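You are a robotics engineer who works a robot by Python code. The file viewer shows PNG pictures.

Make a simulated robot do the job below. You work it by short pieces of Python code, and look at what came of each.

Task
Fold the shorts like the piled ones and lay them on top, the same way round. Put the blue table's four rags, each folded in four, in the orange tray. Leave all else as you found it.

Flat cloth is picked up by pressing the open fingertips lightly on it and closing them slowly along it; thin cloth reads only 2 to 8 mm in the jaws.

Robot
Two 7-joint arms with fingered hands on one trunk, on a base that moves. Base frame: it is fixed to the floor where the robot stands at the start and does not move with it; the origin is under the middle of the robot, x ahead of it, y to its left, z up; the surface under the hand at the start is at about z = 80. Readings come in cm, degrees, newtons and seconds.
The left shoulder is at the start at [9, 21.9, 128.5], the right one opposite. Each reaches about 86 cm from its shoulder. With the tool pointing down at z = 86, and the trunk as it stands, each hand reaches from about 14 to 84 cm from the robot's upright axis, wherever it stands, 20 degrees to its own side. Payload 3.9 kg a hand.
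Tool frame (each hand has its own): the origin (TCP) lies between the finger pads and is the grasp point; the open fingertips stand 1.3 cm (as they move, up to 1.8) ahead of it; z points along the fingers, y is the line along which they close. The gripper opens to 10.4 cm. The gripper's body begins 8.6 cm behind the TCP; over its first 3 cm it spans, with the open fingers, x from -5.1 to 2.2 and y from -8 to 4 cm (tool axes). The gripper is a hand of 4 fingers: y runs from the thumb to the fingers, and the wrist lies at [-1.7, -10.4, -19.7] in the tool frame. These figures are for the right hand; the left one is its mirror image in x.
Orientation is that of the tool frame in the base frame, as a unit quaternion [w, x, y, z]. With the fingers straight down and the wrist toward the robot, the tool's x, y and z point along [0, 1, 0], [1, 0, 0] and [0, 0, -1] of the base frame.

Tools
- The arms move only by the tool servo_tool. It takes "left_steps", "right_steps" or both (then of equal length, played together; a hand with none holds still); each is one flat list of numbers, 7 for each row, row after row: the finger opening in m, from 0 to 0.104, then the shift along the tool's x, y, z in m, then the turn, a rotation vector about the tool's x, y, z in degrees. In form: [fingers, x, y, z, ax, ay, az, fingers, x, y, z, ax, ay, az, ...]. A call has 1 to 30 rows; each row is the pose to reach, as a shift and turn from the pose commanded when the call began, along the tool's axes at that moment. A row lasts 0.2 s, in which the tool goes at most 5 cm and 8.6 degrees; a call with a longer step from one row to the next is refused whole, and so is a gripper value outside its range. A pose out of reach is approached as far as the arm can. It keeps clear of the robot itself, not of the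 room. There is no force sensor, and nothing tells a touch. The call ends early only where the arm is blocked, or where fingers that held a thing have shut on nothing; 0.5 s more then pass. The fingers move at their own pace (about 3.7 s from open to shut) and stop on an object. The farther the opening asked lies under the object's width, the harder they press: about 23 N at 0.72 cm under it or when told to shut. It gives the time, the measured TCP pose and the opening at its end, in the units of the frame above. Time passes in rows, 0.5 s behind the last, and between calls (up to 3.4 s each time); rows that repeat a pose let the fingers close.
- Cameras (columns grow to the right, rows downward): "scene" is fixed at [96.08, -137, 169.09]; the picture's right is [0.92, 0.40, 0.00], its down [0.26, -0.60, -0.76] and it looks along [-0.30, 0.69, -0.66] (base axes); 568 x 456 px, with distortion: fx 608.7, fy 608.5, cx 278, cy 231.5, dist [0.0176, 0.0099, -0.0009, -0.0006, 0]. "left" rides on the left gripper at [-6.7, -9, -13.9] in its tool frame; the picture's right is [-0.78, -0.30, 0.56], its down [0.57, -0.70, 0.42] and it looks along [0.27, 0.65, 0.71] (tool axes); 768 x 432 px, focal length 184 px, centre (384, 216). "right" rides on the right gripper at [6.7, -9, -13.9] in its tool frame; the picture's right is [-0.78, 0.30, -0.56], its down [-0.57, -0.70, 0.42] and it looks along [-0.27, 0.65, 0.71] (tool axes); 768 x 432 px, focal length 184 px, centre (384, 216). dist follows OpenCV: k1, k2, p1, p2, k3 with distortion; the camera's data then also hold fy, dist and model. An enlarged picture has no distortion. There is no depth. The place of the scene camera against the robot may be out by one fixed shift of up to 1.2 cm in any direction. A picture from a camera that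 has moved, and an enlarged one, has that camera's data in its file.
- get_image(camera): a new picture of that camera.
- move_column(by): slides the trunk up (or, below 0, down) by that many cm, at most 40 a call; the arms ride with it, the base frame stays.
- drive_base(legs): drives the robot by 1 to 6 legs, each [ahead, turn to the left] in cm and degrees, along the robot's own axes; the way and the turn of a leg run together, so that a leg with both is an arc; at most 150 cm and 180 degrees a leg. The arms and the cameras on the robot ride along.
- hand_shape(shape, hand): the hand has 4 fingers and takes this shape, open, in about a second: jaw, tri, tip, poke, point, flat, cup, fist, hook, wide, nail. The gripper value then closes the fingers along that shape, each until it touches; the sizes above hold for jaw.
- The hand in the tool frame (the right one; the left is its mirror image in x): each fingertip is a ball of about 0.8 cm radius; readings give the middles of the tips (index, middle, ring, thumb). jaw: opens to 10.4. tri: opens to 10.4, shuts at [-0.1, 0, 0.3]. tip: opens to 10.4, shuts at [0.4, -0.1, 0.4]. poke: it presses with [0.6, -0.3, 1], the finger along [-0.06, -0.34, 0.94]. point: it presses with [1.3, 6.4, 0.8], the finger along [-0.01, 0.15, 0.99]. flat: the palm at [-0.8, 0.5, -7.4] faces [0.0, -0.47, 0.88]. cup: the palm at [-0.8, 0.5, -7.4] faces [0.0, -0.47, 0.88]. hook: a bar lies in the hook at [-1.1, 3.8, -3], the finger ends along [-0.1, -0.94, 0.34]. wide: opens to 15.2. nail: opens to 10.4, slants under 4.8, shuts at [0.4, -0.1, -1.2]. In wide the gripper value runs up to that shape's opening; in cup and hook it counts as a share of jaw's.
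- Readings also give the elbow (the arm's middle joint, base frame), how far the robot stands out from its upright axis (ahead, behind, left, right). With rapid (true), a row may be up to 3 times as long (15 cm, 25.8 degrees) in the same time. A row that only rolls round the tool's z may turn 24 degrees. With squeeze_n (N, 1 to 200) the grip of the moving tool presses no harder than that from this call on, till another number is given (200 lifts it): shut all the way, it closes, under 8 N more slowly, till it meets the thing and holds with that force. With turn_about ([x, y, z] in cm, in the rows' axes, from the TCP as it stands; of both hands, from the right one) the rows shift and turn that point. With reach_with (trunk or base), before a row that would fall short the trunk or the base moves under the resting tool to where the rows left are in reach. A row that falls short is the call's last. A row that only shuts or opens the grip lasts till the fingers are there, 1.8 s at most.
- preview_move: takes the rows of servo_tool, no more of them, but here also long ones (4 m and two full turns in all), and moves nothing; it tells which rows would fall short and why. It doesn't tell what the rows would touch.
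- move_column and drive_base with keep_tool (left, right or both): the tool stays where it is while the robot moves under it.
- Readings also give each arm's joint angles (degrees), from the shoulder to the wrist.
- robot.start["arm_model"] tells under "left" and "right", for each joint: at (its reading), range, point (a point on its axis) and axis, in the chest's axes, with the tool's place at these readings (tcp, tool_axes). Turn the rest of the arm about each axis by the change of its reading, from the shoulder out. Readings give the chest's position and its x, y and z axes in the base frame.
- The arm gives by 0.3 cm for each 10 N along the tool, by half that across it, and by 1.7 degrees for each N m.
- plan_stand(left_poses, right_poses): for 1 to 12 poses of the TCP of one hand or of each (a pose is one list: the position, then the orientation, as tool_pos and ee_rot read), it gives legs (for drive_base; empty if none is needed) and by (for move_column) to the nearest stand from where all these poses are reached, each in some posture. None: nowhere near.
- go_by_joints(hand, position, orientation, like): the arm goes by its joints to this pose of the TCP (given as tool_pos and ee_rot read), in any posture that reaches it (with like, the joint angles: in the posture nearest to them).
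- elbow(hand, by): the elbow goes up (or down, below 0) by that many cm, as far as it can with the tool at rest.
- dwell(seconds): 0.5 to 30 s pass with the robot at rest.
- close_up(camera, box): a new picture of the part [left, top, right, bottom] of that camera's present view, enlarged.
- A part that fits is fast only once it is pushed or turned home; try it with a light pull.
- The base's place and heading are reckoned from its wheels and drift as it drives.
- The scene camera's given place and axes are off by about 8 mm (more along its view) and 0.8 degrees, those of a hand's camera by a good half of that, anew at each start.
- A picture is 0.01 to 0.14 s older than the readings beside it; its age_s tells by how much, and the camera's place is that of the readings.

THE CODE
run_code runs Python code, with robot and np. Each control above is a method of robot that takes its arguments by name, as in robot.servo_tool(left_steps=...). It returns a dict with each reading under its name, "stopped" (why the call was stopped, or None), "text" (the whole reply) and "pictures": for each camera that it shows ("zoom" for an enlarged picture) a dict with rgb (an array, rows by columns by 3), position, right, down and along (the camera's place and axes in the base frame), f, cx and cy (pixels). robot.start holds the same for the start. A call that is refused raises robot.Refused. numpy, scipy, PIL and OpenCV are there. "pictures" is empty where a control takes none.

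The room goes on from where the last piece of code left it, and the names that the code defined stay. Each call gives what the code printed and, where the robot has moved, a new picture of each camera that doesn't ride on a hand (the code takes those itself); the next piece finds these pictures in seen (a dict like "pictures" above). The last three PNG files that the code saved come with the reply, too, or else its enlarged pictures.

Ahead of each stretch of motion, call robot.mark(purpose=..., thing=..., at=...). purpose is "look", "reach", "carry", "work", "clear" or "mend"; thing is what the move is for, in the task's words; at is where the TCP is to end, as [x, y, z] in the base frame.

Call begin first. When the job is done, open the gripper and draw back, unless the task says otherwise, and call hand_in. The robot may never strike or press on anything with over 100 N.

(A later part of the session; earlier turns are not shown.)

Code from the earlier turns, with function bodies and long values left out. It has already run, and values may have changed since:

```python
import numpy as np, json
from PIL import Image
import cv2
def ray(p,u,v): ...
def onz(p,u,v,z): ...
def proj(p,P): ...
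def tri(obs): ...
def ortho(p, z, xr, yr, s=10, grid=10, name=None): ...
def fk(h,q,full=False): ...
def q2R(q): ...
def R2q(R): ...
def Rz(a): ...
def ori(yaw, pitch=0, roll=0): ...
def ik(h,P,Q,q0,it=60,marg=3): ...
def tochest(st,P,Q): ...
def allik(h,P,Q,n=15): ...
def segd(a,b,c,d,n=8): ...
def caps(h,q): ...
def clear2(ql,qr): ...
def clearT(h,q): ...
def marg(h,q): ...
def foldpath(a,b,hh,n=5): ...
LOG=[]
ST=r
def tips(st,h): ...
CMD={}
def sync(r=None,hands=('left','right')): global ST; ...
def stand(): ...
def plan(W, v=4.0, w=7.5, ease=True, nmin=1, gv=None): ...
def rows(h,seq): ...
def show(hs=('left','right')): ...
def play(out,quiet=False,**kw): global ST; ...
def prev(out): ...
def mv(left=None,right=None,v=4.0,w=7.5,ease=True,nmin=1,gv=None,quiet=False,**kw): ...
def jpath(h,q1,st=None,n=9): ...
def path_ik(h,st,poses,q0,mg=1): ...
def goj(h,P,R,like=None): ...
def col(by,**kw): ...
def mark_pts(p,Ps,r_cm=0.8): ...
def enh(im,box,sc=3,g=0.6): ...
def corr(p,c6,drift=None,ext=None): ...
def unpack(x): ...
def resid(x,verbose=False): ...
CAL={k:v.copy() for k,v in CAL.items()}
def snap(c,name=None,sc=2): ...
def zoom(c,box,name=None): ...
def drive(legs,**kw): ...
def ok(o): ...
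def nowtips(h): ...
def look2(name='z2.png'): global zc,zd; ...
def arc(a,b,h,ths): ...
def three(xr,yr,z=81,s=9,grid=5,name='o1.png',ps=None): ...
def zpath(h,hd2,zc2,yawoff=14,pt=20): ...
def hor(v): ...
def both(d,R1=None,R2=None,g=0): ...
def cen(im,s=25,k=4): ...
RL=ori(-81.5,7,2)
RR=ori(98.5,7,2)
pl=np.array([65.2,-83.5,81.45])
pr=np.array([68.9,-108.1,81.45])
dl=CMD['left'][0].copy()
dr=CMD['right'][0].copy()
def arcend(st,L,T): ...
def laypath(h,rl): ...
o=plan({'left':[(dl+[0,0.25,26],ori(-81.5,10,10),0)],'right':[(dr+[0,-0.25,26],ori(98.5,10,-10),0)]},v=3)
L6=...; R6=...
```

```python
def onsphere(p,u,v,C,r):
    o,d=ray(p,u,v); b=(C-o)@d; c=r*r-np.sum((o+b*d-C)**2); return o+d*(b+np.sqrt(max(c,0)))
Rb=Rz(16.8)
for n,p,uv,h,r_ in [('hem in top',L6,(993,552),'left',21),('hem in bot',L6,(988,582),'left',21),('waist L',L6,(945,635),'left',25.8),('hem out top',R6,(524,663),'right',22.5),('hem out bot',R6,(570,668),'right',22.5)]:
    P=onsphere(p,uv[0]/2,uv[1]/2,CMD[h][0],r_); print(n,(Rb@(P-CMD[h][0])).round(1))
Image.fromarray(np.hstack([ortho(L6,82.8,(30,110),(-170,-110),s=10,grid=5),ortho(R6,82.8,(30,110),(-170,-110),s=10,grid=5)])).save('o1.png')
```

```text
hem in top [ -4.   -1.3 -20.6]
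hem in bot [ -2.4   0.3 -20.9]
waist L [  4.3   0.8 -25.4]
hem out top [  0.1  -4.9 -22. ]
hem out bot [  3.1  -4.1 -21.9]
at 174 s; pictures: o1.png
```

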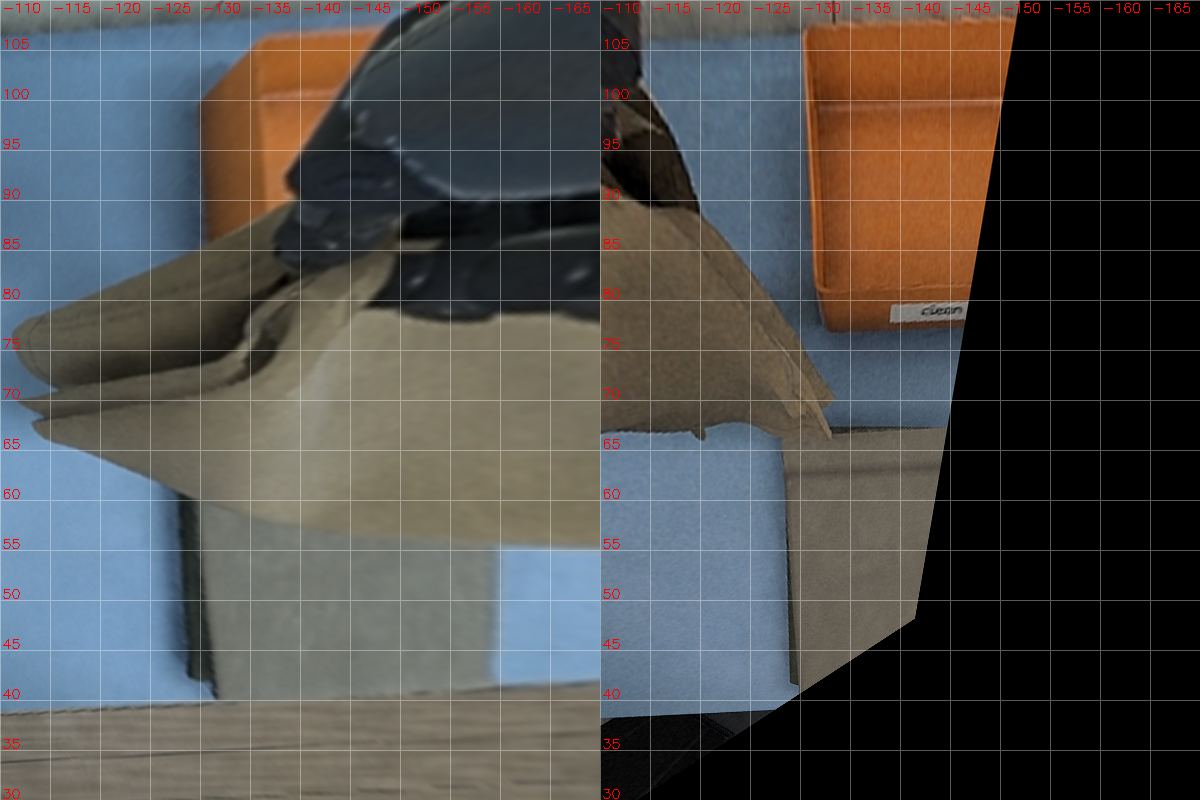

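```python
robot.mark(purpose='carry',thing='shorts',at=[41.5,-133.3,86.6])
def lay(pts,rlL,rlR,pt=8):
    WL=[];WR=[]
    for x_,z_,f_ in pts:
        y=-133.3+(x_-41.5)*0.061
        WL.append(([x_,y,z_],ori(-86.5,pt,rlL*f_),0)); WR.append(([x_+1.3,y-21.05,z_],ori(93.5,pt,-rlR*f_),0))
    return WL,WR
good=None
for rlL,rlR,pt in [(25,32,5),(20,32,0),(15,35,0),(15,35,-8)]:
    WL,WR=lay([(69.3,112,.8),(67.6,107.8,.85),(65.2,104.8,.9),(58,101,1),(49,95,1),(43,88.5,1)],rlL,rlR,pt)
    o1=plan({'left':WL[:1],'right':WR[:1]},v=2.5,w=4)
    o=plan({'left':WL,'right':WR},v=[2.5,1.5,1.5,2,2,2],w=4)
    if ok(o): good=o;print(rlL,rlR,pt);break
if good:
    play(o1); L6=snap('left','left.png');R6=snap('right','right.png')
```

```text
25 32 5
left [69.25, -131.7, 111.91] err [-0.05 -0.1  -0.09] rot 0.4 gap 0.6 q [117, 54, -104, 116, 68, -39, 43] tipz [111.43 111.99 112.95 111.8 ]
right [70.58, -152.75, 111.9] err [-0.02 -0.1  -0.1 ] rot 0.3 gap 0.52 q [82, 46, -42, 39, 118, -102, -111] tipz [111.25 112.11 113.08 111.78]
at 177 s; pictures: scene, left.png, right.png
```

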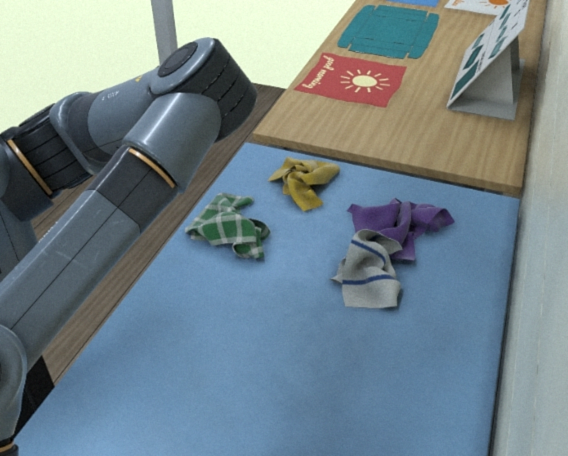

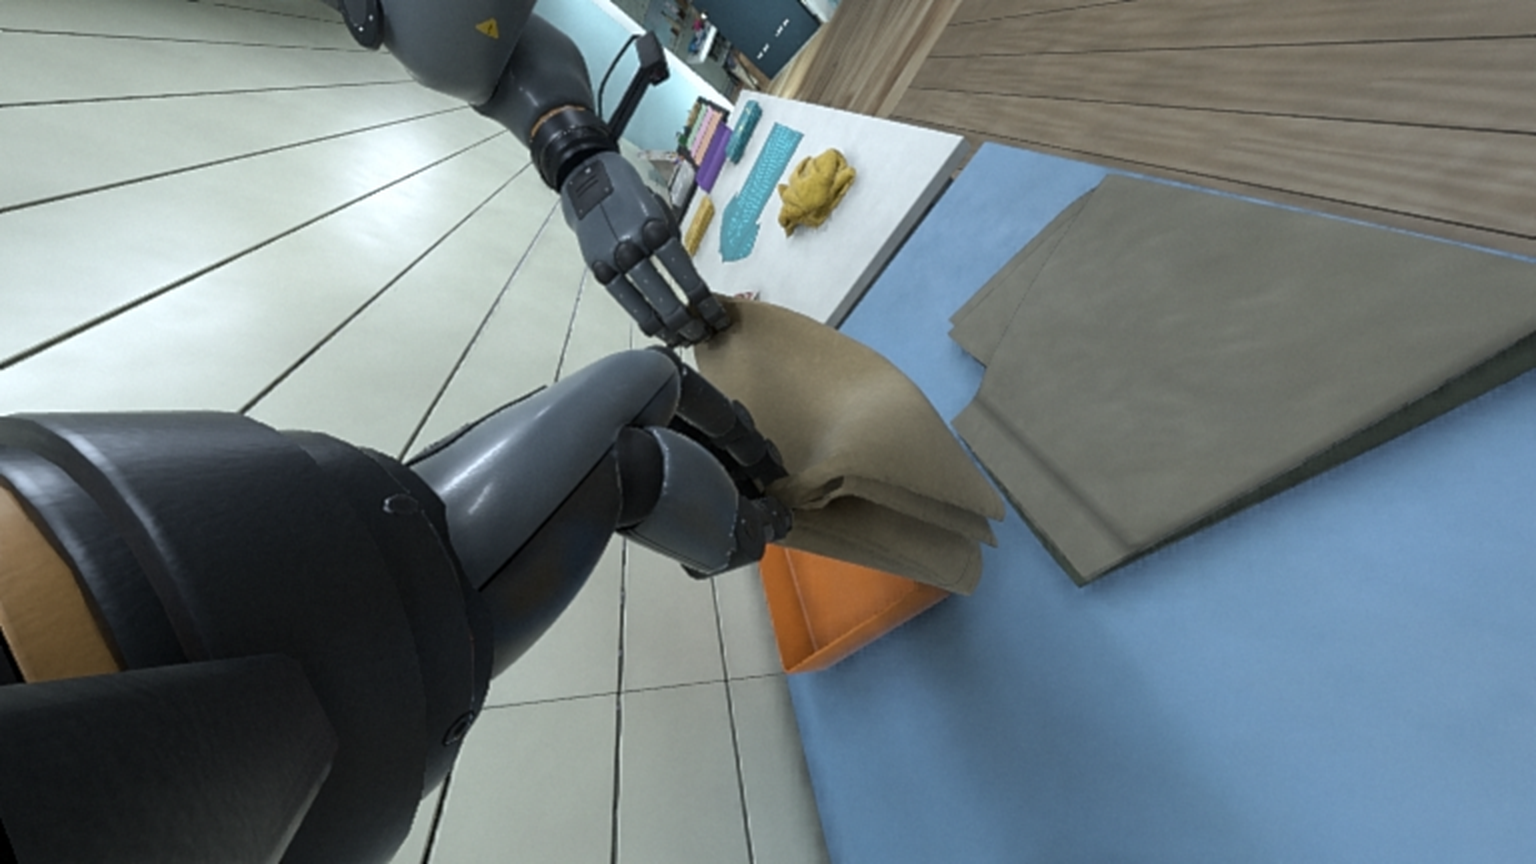

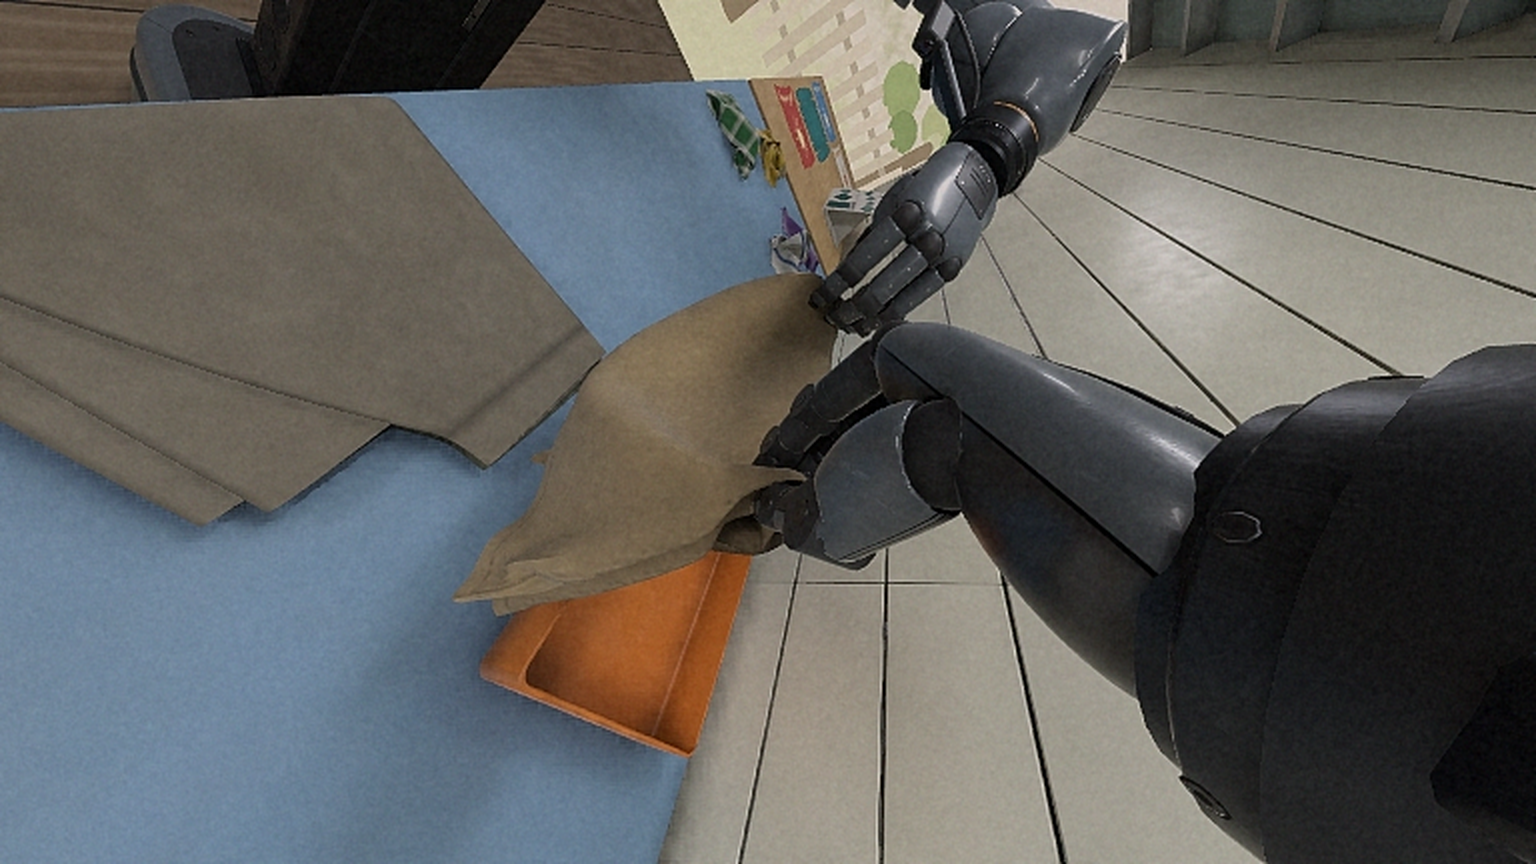

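```python
for n,p,uv,h,r_ in [('hem in top',L6,(1003,518),'left',21),('hem in bot',L6,(997,546),'left',21),('waist L',L6,(968,595),'left',25.8),('hem out top',R6,(454,600),'right',22.5),('hem out bot',R6,(497,614),'right',22.5)]:
    print(n,onsphere(p,uv[0]/2,uv[1]/2,CMD[h][0],r_).round(1))
WL,WR=lay([(66.8,107.8,.85),(64,104.8,.9),(57,101,1),(48.5,95,1),(43,88.8,1)],25,32,5)
o=plan({'left':WL,'right':WR},v=[1.5,1.5,2,2,2],w=4)
if ok(o):
    play(o); L6=snap('left','left.png');R6=snap('right','right.png')
    Image.fromarray(np.hstack([ortho(L6,84,(30,85),(-170,-120),s=12,grid=5),ortho(R6,84,(30,85),(-170,-120),s=12,grid=5)])).save('o1.png')
```

```text
hem in top [  66.6 -132.9   91.2]
hem in bot [  68.2 -131.4   91. ]
waist L [  74.3 -130.3   86.7]
hem out top [  70.5 -158.    90.1]
hem out bot [  73.3 -157.5   90.2]
left [42.96, -133.37, 88.73] err [-0.04 -0.16 -0.07] rot 0.2 gap 0.6 q [99, 8, -110, 115, 27, -72, 91] tipz [88.2  88.91 90.03 88.62]
right [44.3, -154.37, 88.71] err [ 0.   -0.11 -0.09] rot 0.3 gap 0.48 q [20, 86, -34, 90, 141, -75, -140] tipz [88.   89.06 90.21 88.59]
at 182 s; pictures: scene, left.png, right.png, o1.png
```

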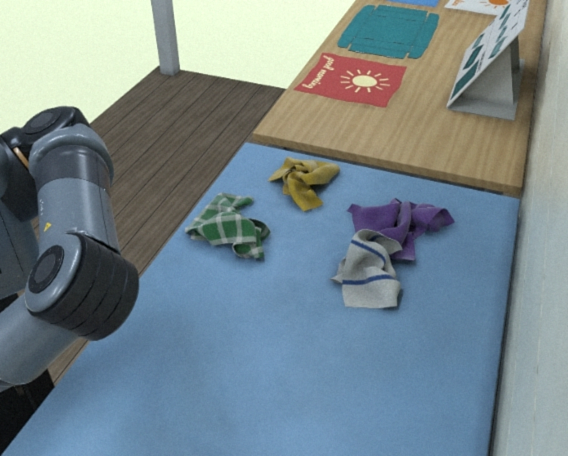

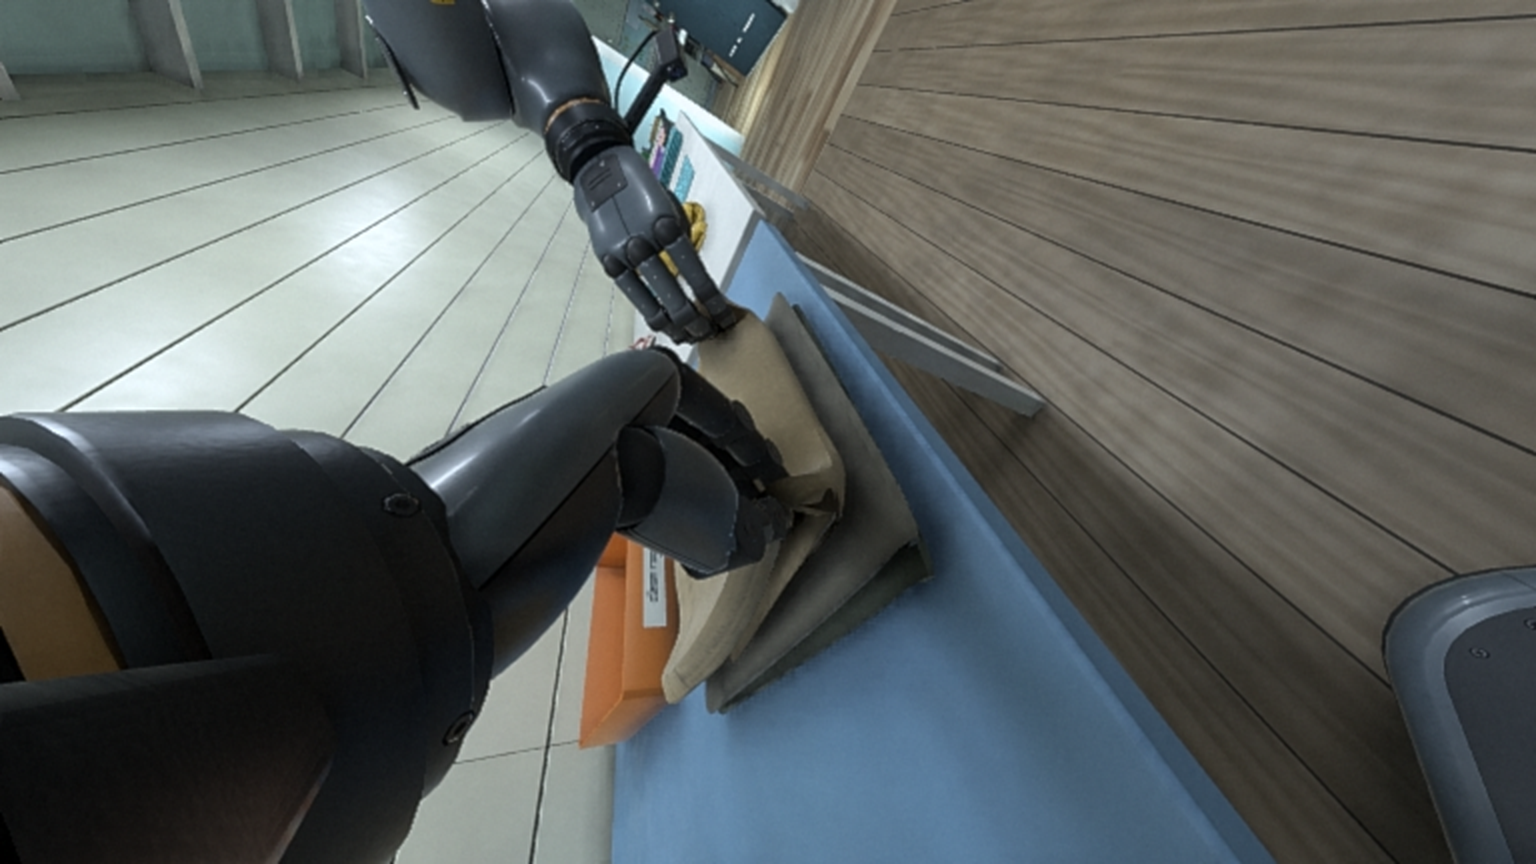

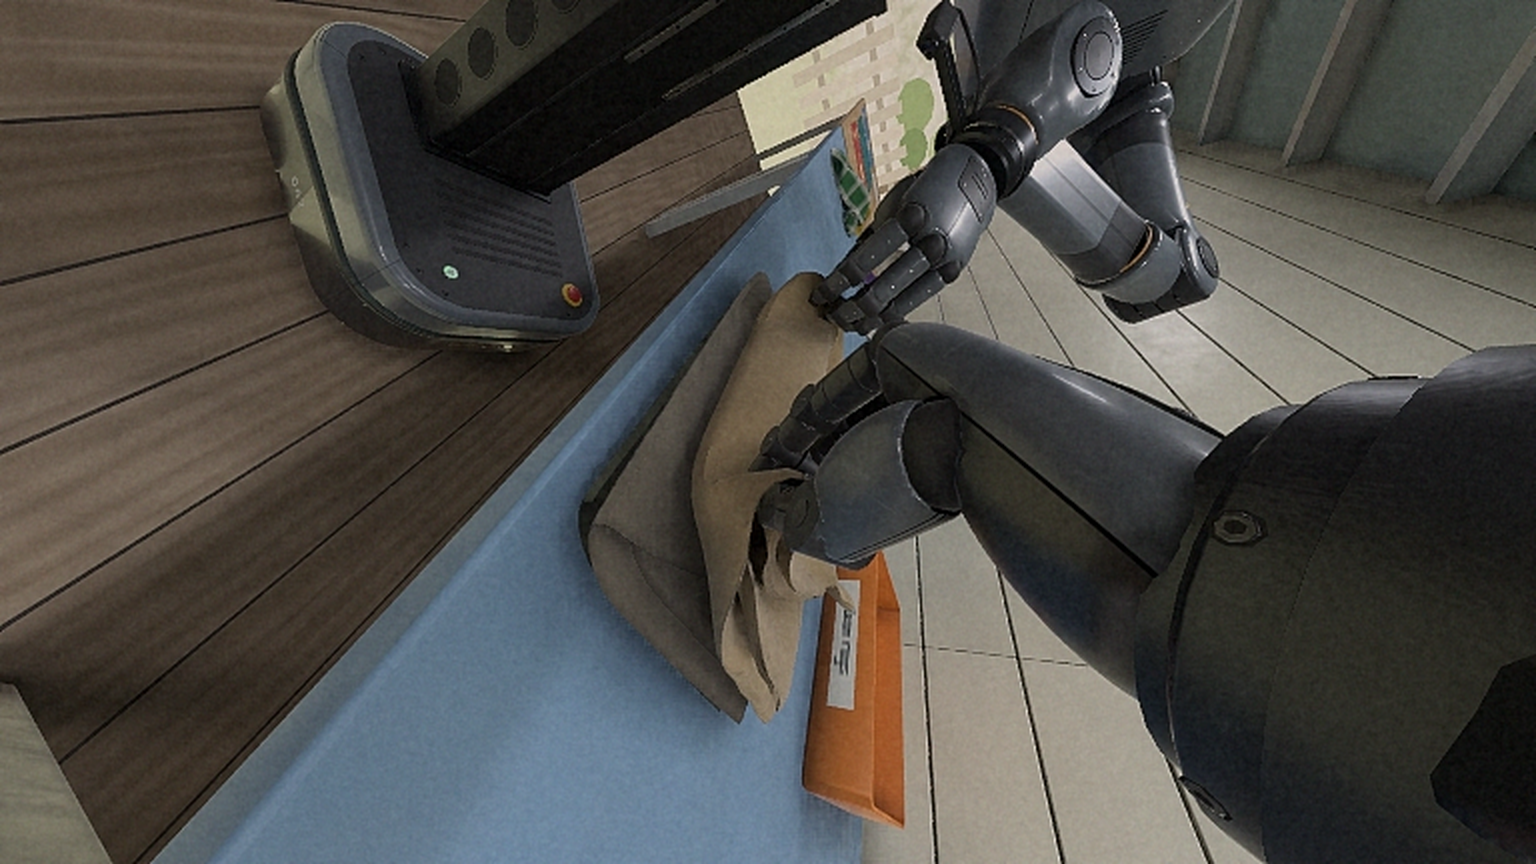

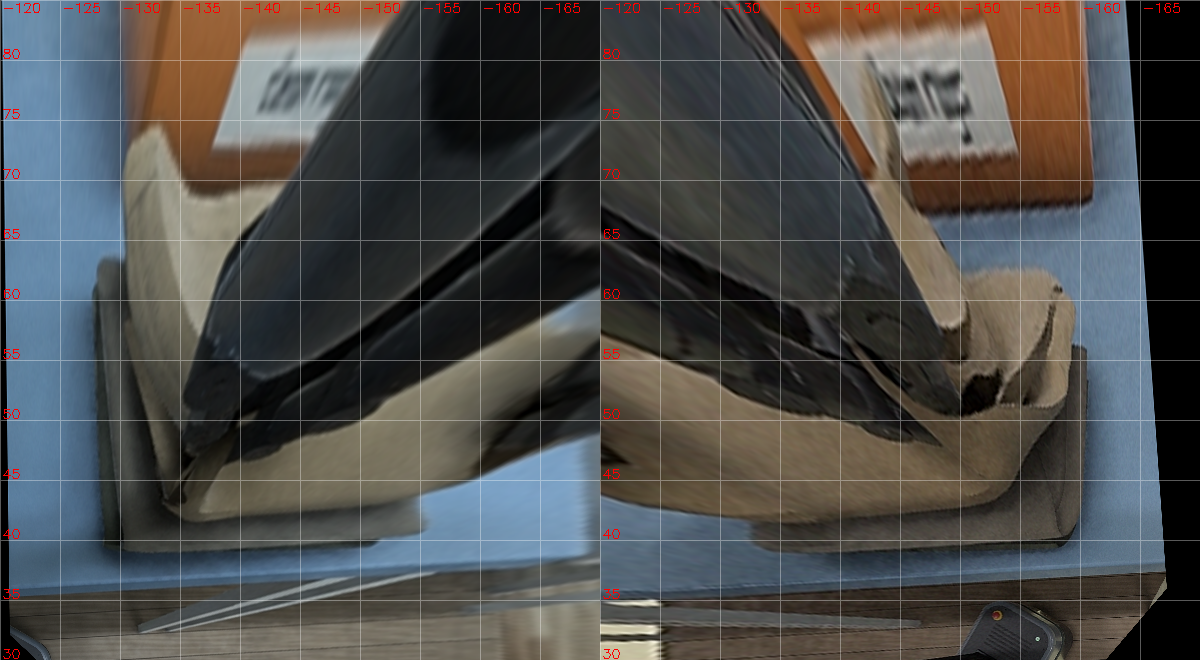

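```python
WL,WR=lay([(42.8,86.6,1)],25,32,5)
mv(left=WL,right=WR,v=0.9)
robot.mark(purpose='clear',thing='shorts',at=[50,-118,100])
a=CMD['left'][0].copy();b=CMD['right'][0].copy()
o=plan({'left':[(a+[0,1.4,0],None,3.0),(a+[0,4.5,0.5],None,4),(a+[0,7,5],None,4),([52,-118,99],ori(-70,0,10),4)],
        'right':[(b+[0,-1.4,0],None,3.0),(b+[0,-4.5,0.5],None,4),(b+[0,-6,5],None,4),([52,-153,100],ori(60,0,-10),4)]},v=[1.5,1.2,2.5,3.5],gv=0.55)
if ok(o):
    play(o); L6=snap('left','left.png');R6=snap('right','right.png')
    Image.fromarray(np.hstack([ortho(L6,85,(30,85),(-170,-120),s=12,grid=5),ortho(R6,85,(30,85),(-170,-120),s=12,grid=5)])).save('o1.png')
```

```text
left [42.71, -133.37, 86.59] err [-0.09 -0.15 -0.01] rot 0.2 gap 0.6 q [97, 6, -112, 113, 25, -72, 92] tipz [86.06 86.77 87.89 86.48]
right [43.95, -154.38, 86.61] err [-0.15 -0.11  0.01] rot 0.3 gap 0.48 q [21, 85, -37, 89, 141, -74, -142] tipz [85.9  86.96 88.11 86.49]
left [51.96, -118.1, 99.04] err [-0.04 -0.1   0.04] rot 0.2 gap 3.96 q [26, 21, -59, 144, 7, -108, 34] tipz [98.48 98.8  99.58 98.78]
right [51.95, -153.1, 99.98] err [-0.05 -0.1  -0.02] rot 0.3 gap 3.96 q [43, 90, -40, 102, 126, -68, -76] tipz [ 99.31  99.72 100.48  99.69]
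at 189 s; pictures: scene, left.png, right.png, o1.png
```

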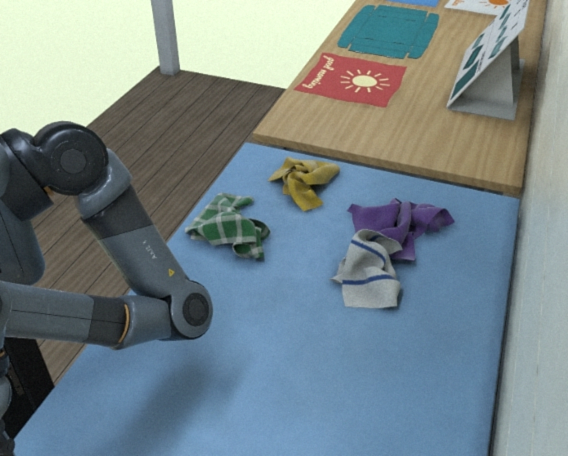

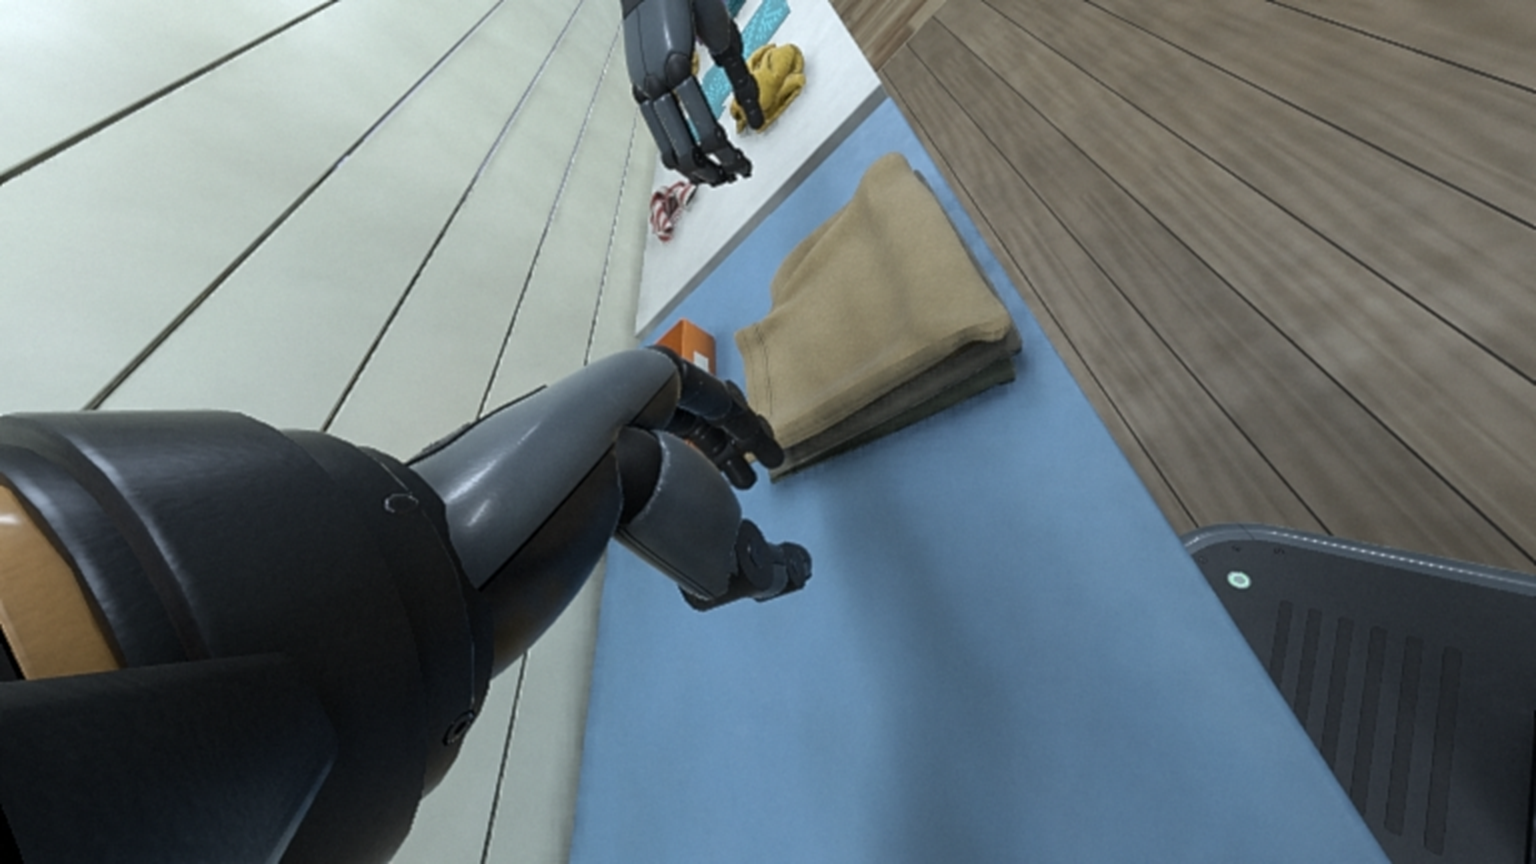

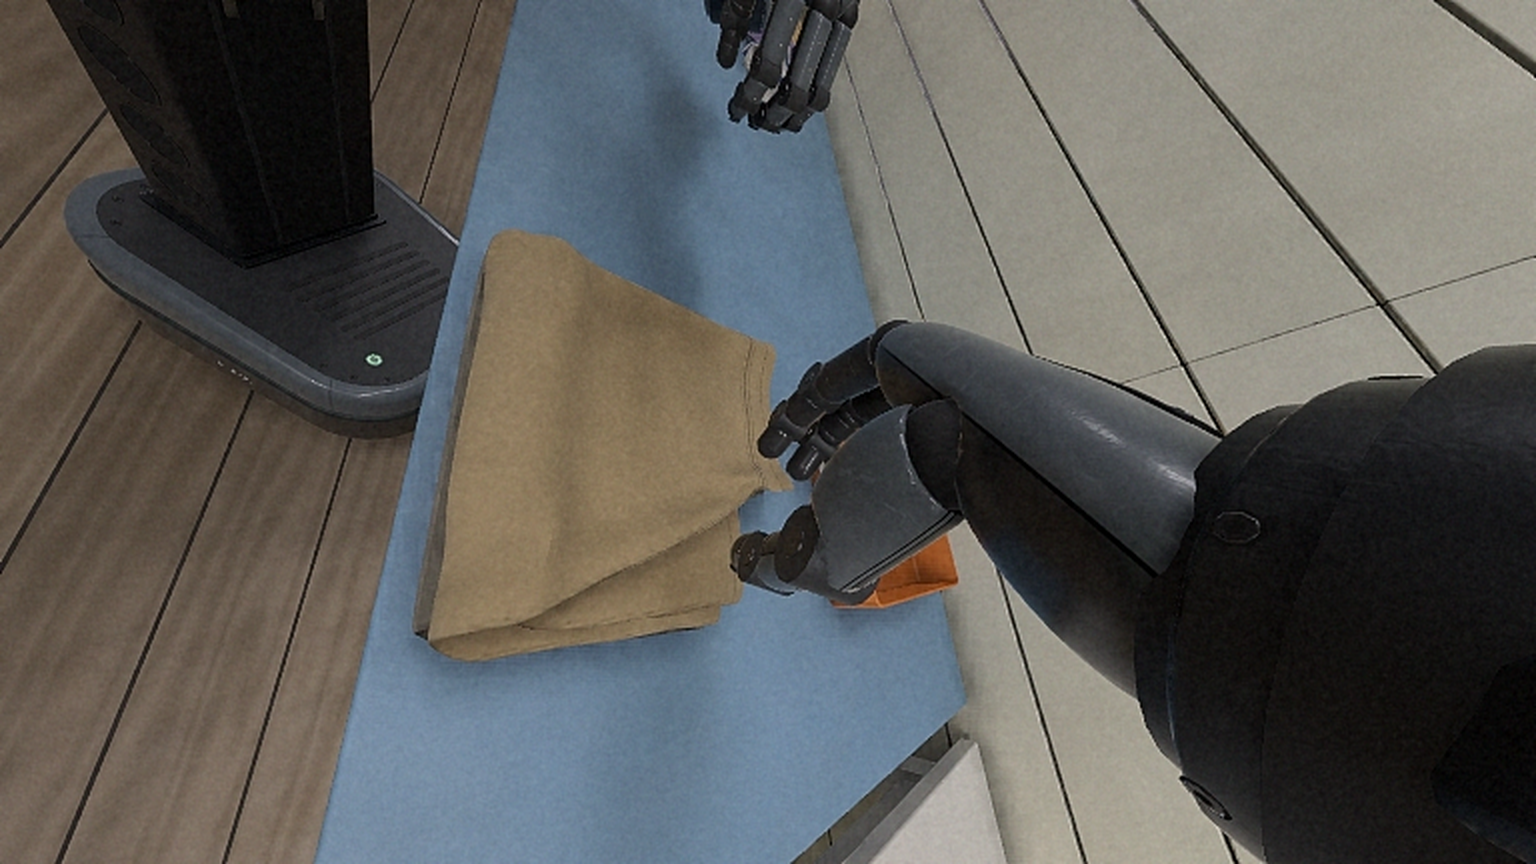

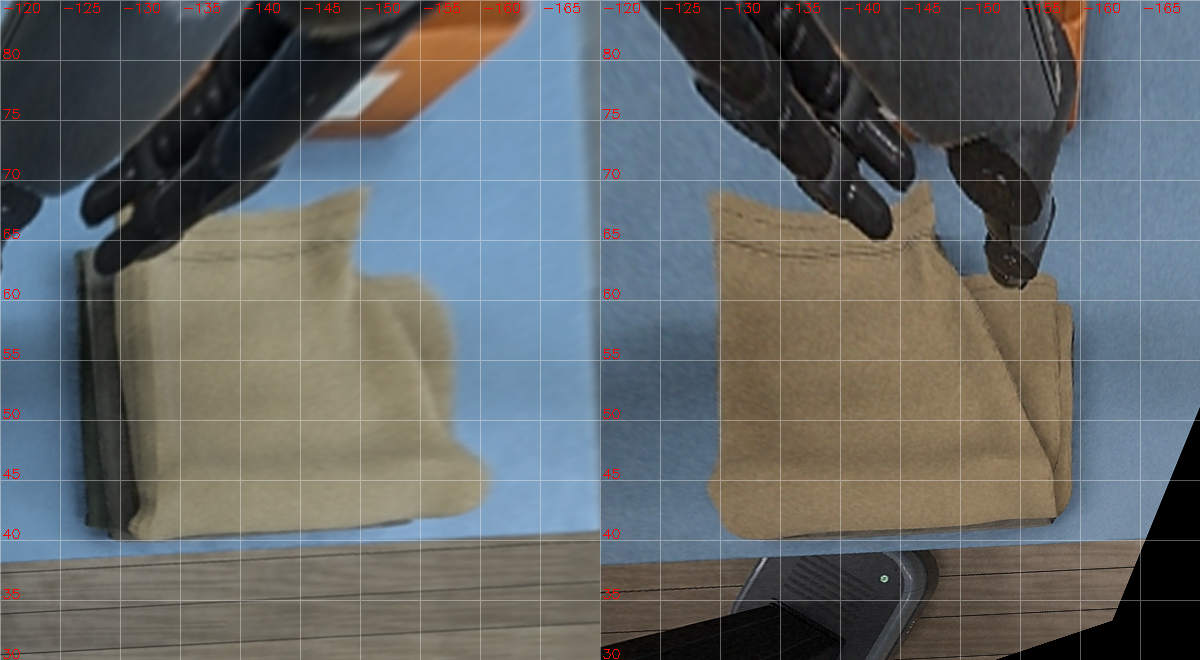

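```python
z1=zoom('left',[360,65,530,250]); z2=zoom('right',[195,105,410,340])
Image.fromarray(enh(z1['rgb'],[150,0,620,432],2,0.8)).save('z1.png');Image.fromarray(enh(z2['rgb'],[150,0,620,432],2,0.7)).save('z2.png')
print(tri([(L6,737/2,332/2),(R6,793/2,486/2)]),tri([(L6,893/2,154/2),(R6,470/2,640/2)]),tri([(L6,1000/2,325/2),(R6,505/2,232/2)]))
```

```text
(array([  67.14546913, -147.8680924 ,   87.03916049]), [0.43806131120640507, 0.43806131120642927]) (array([  43.18918037, -158.22199109,   85.6173165 ]), [0.4330988865613891, 0.4330988865613888]) (array([  40.73157369, -131.39038287,   85.44693154]), [0.07290585641830055, 0.07290585641829908])
at 189 s; pictures: z1.png, z2.png
```

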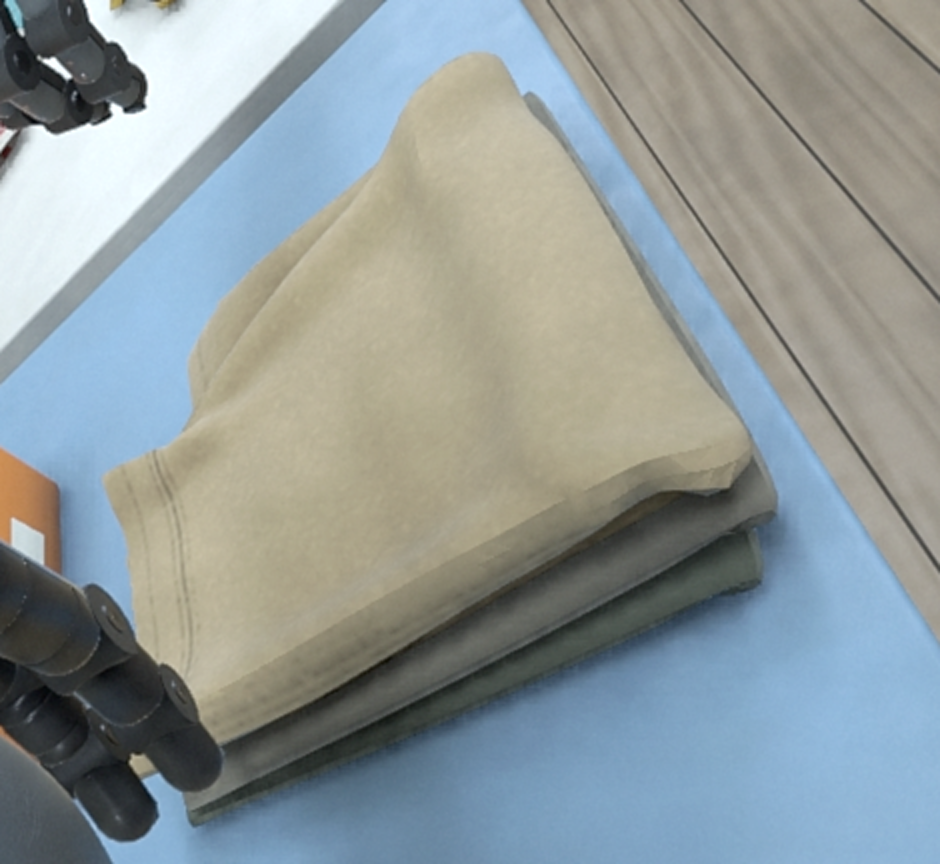

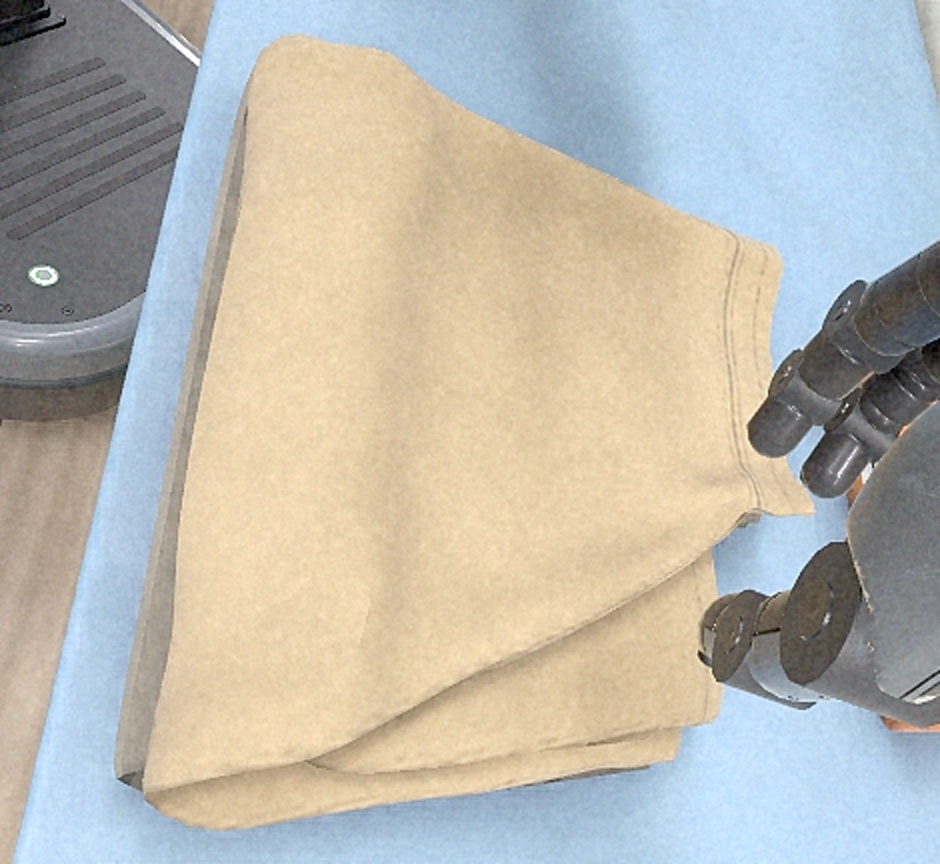

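```python
Z={}
for n,box in [('green',[175,185,280,270]),('yellow',[258,145,350,218]),('purple',[340,185,462,275]),('white',[318,222,418,315])]:
    Z[n]=zoom('scene',box)
im=np.vstack([np.hstack([Z['green']['rgb'],Z['yellow']['rgb']]),np.hstack([Z['purple']['rgb'],Z['white']['rgb']])])
Image.fromarray(cv2.resize(im,None,fx=1.35,fy=1.35,interpolation=cv2.INTER_CUBIC)).save('z1.png')
Rprev=corr([p for p in LOG if p['cam']=='right'][-2],CAL['right'])
st=stand()
for n,a,b in [('front-left',(382,220),(549,196)),('front-right',(247,267),(424,148)),('rear-right',(143,195),(405,62))]:
    X,e=tri([(R6,a[0]/2,a[1]/2),(Rprev,b[0]/2,b[1]/2)]); print(n,(Rz(st[2]).T@(X-[st[0],st[1],0])).round(1),e)
for u,v in [(382,220),(247,267),(143,195)]: print((Rz(st[2]).T@(onz(R6,u/2,v/2,22)-[st[0],st[1],0])).round(1))
```

```text
front-left [-6.  11.9 24.6] [0.7077443582792354, 0.7077443582792354]
front-right [-6.4 -9.8 23.1] [0.40738578758534105, 0.40738578758533023]
rear-right [-18.2 -10.3  24.9] [0.4593088639758275, 0.45930886397584575]
[-6.8 13.6 22. ]
[-6.5 -9.3 22. ]
[-19.8  -9.1  22. ]
at 189 s; pictures: z1.png
```

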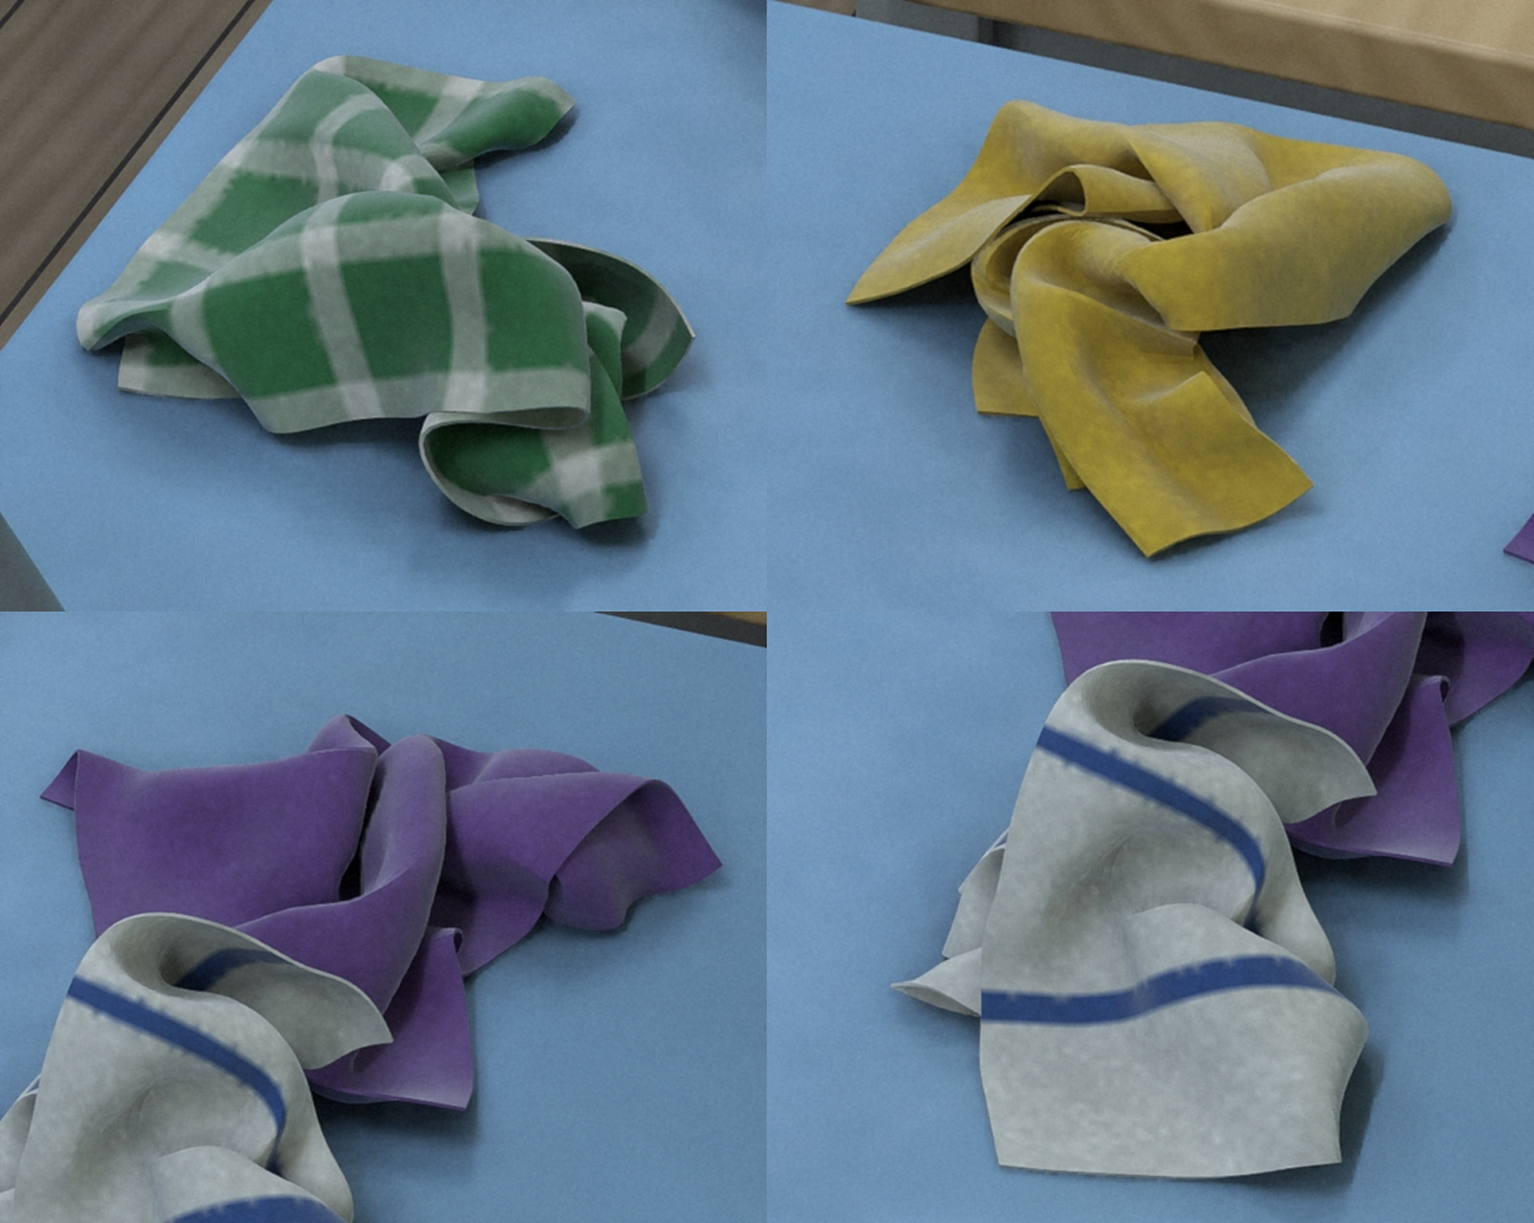

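```python
robot.mark(purpose='reach',thing='rags',at=[58,-76,99])
drive([[-13,0],[0,66],[13.3,-20]]); show()
L6=snap('left','left.png');R6=snap('right','right.png');S6=snap('scene')
```

```text
[22.01, -86.02, 16.0] [ 22.29 -85.92  15.8  120.55]
left [57.49, -78.47, 98.93] err [0. 0. 0.] rot 0.0 gap 3.96 q [26, 21, -60, 144, 6, -108, 33] tipz [98.38 98.69 99.47 98.66]
right [82.52, -102.88, 99.91] err [0. 0. 0.] rot 0.0 gap 3.96 q [43, 90, -40, 102, 126, -68, -76] tipz [ 99.24  99.66 100.42  99.61]
at 194 s; pictures: scene, left.png, right.png
```

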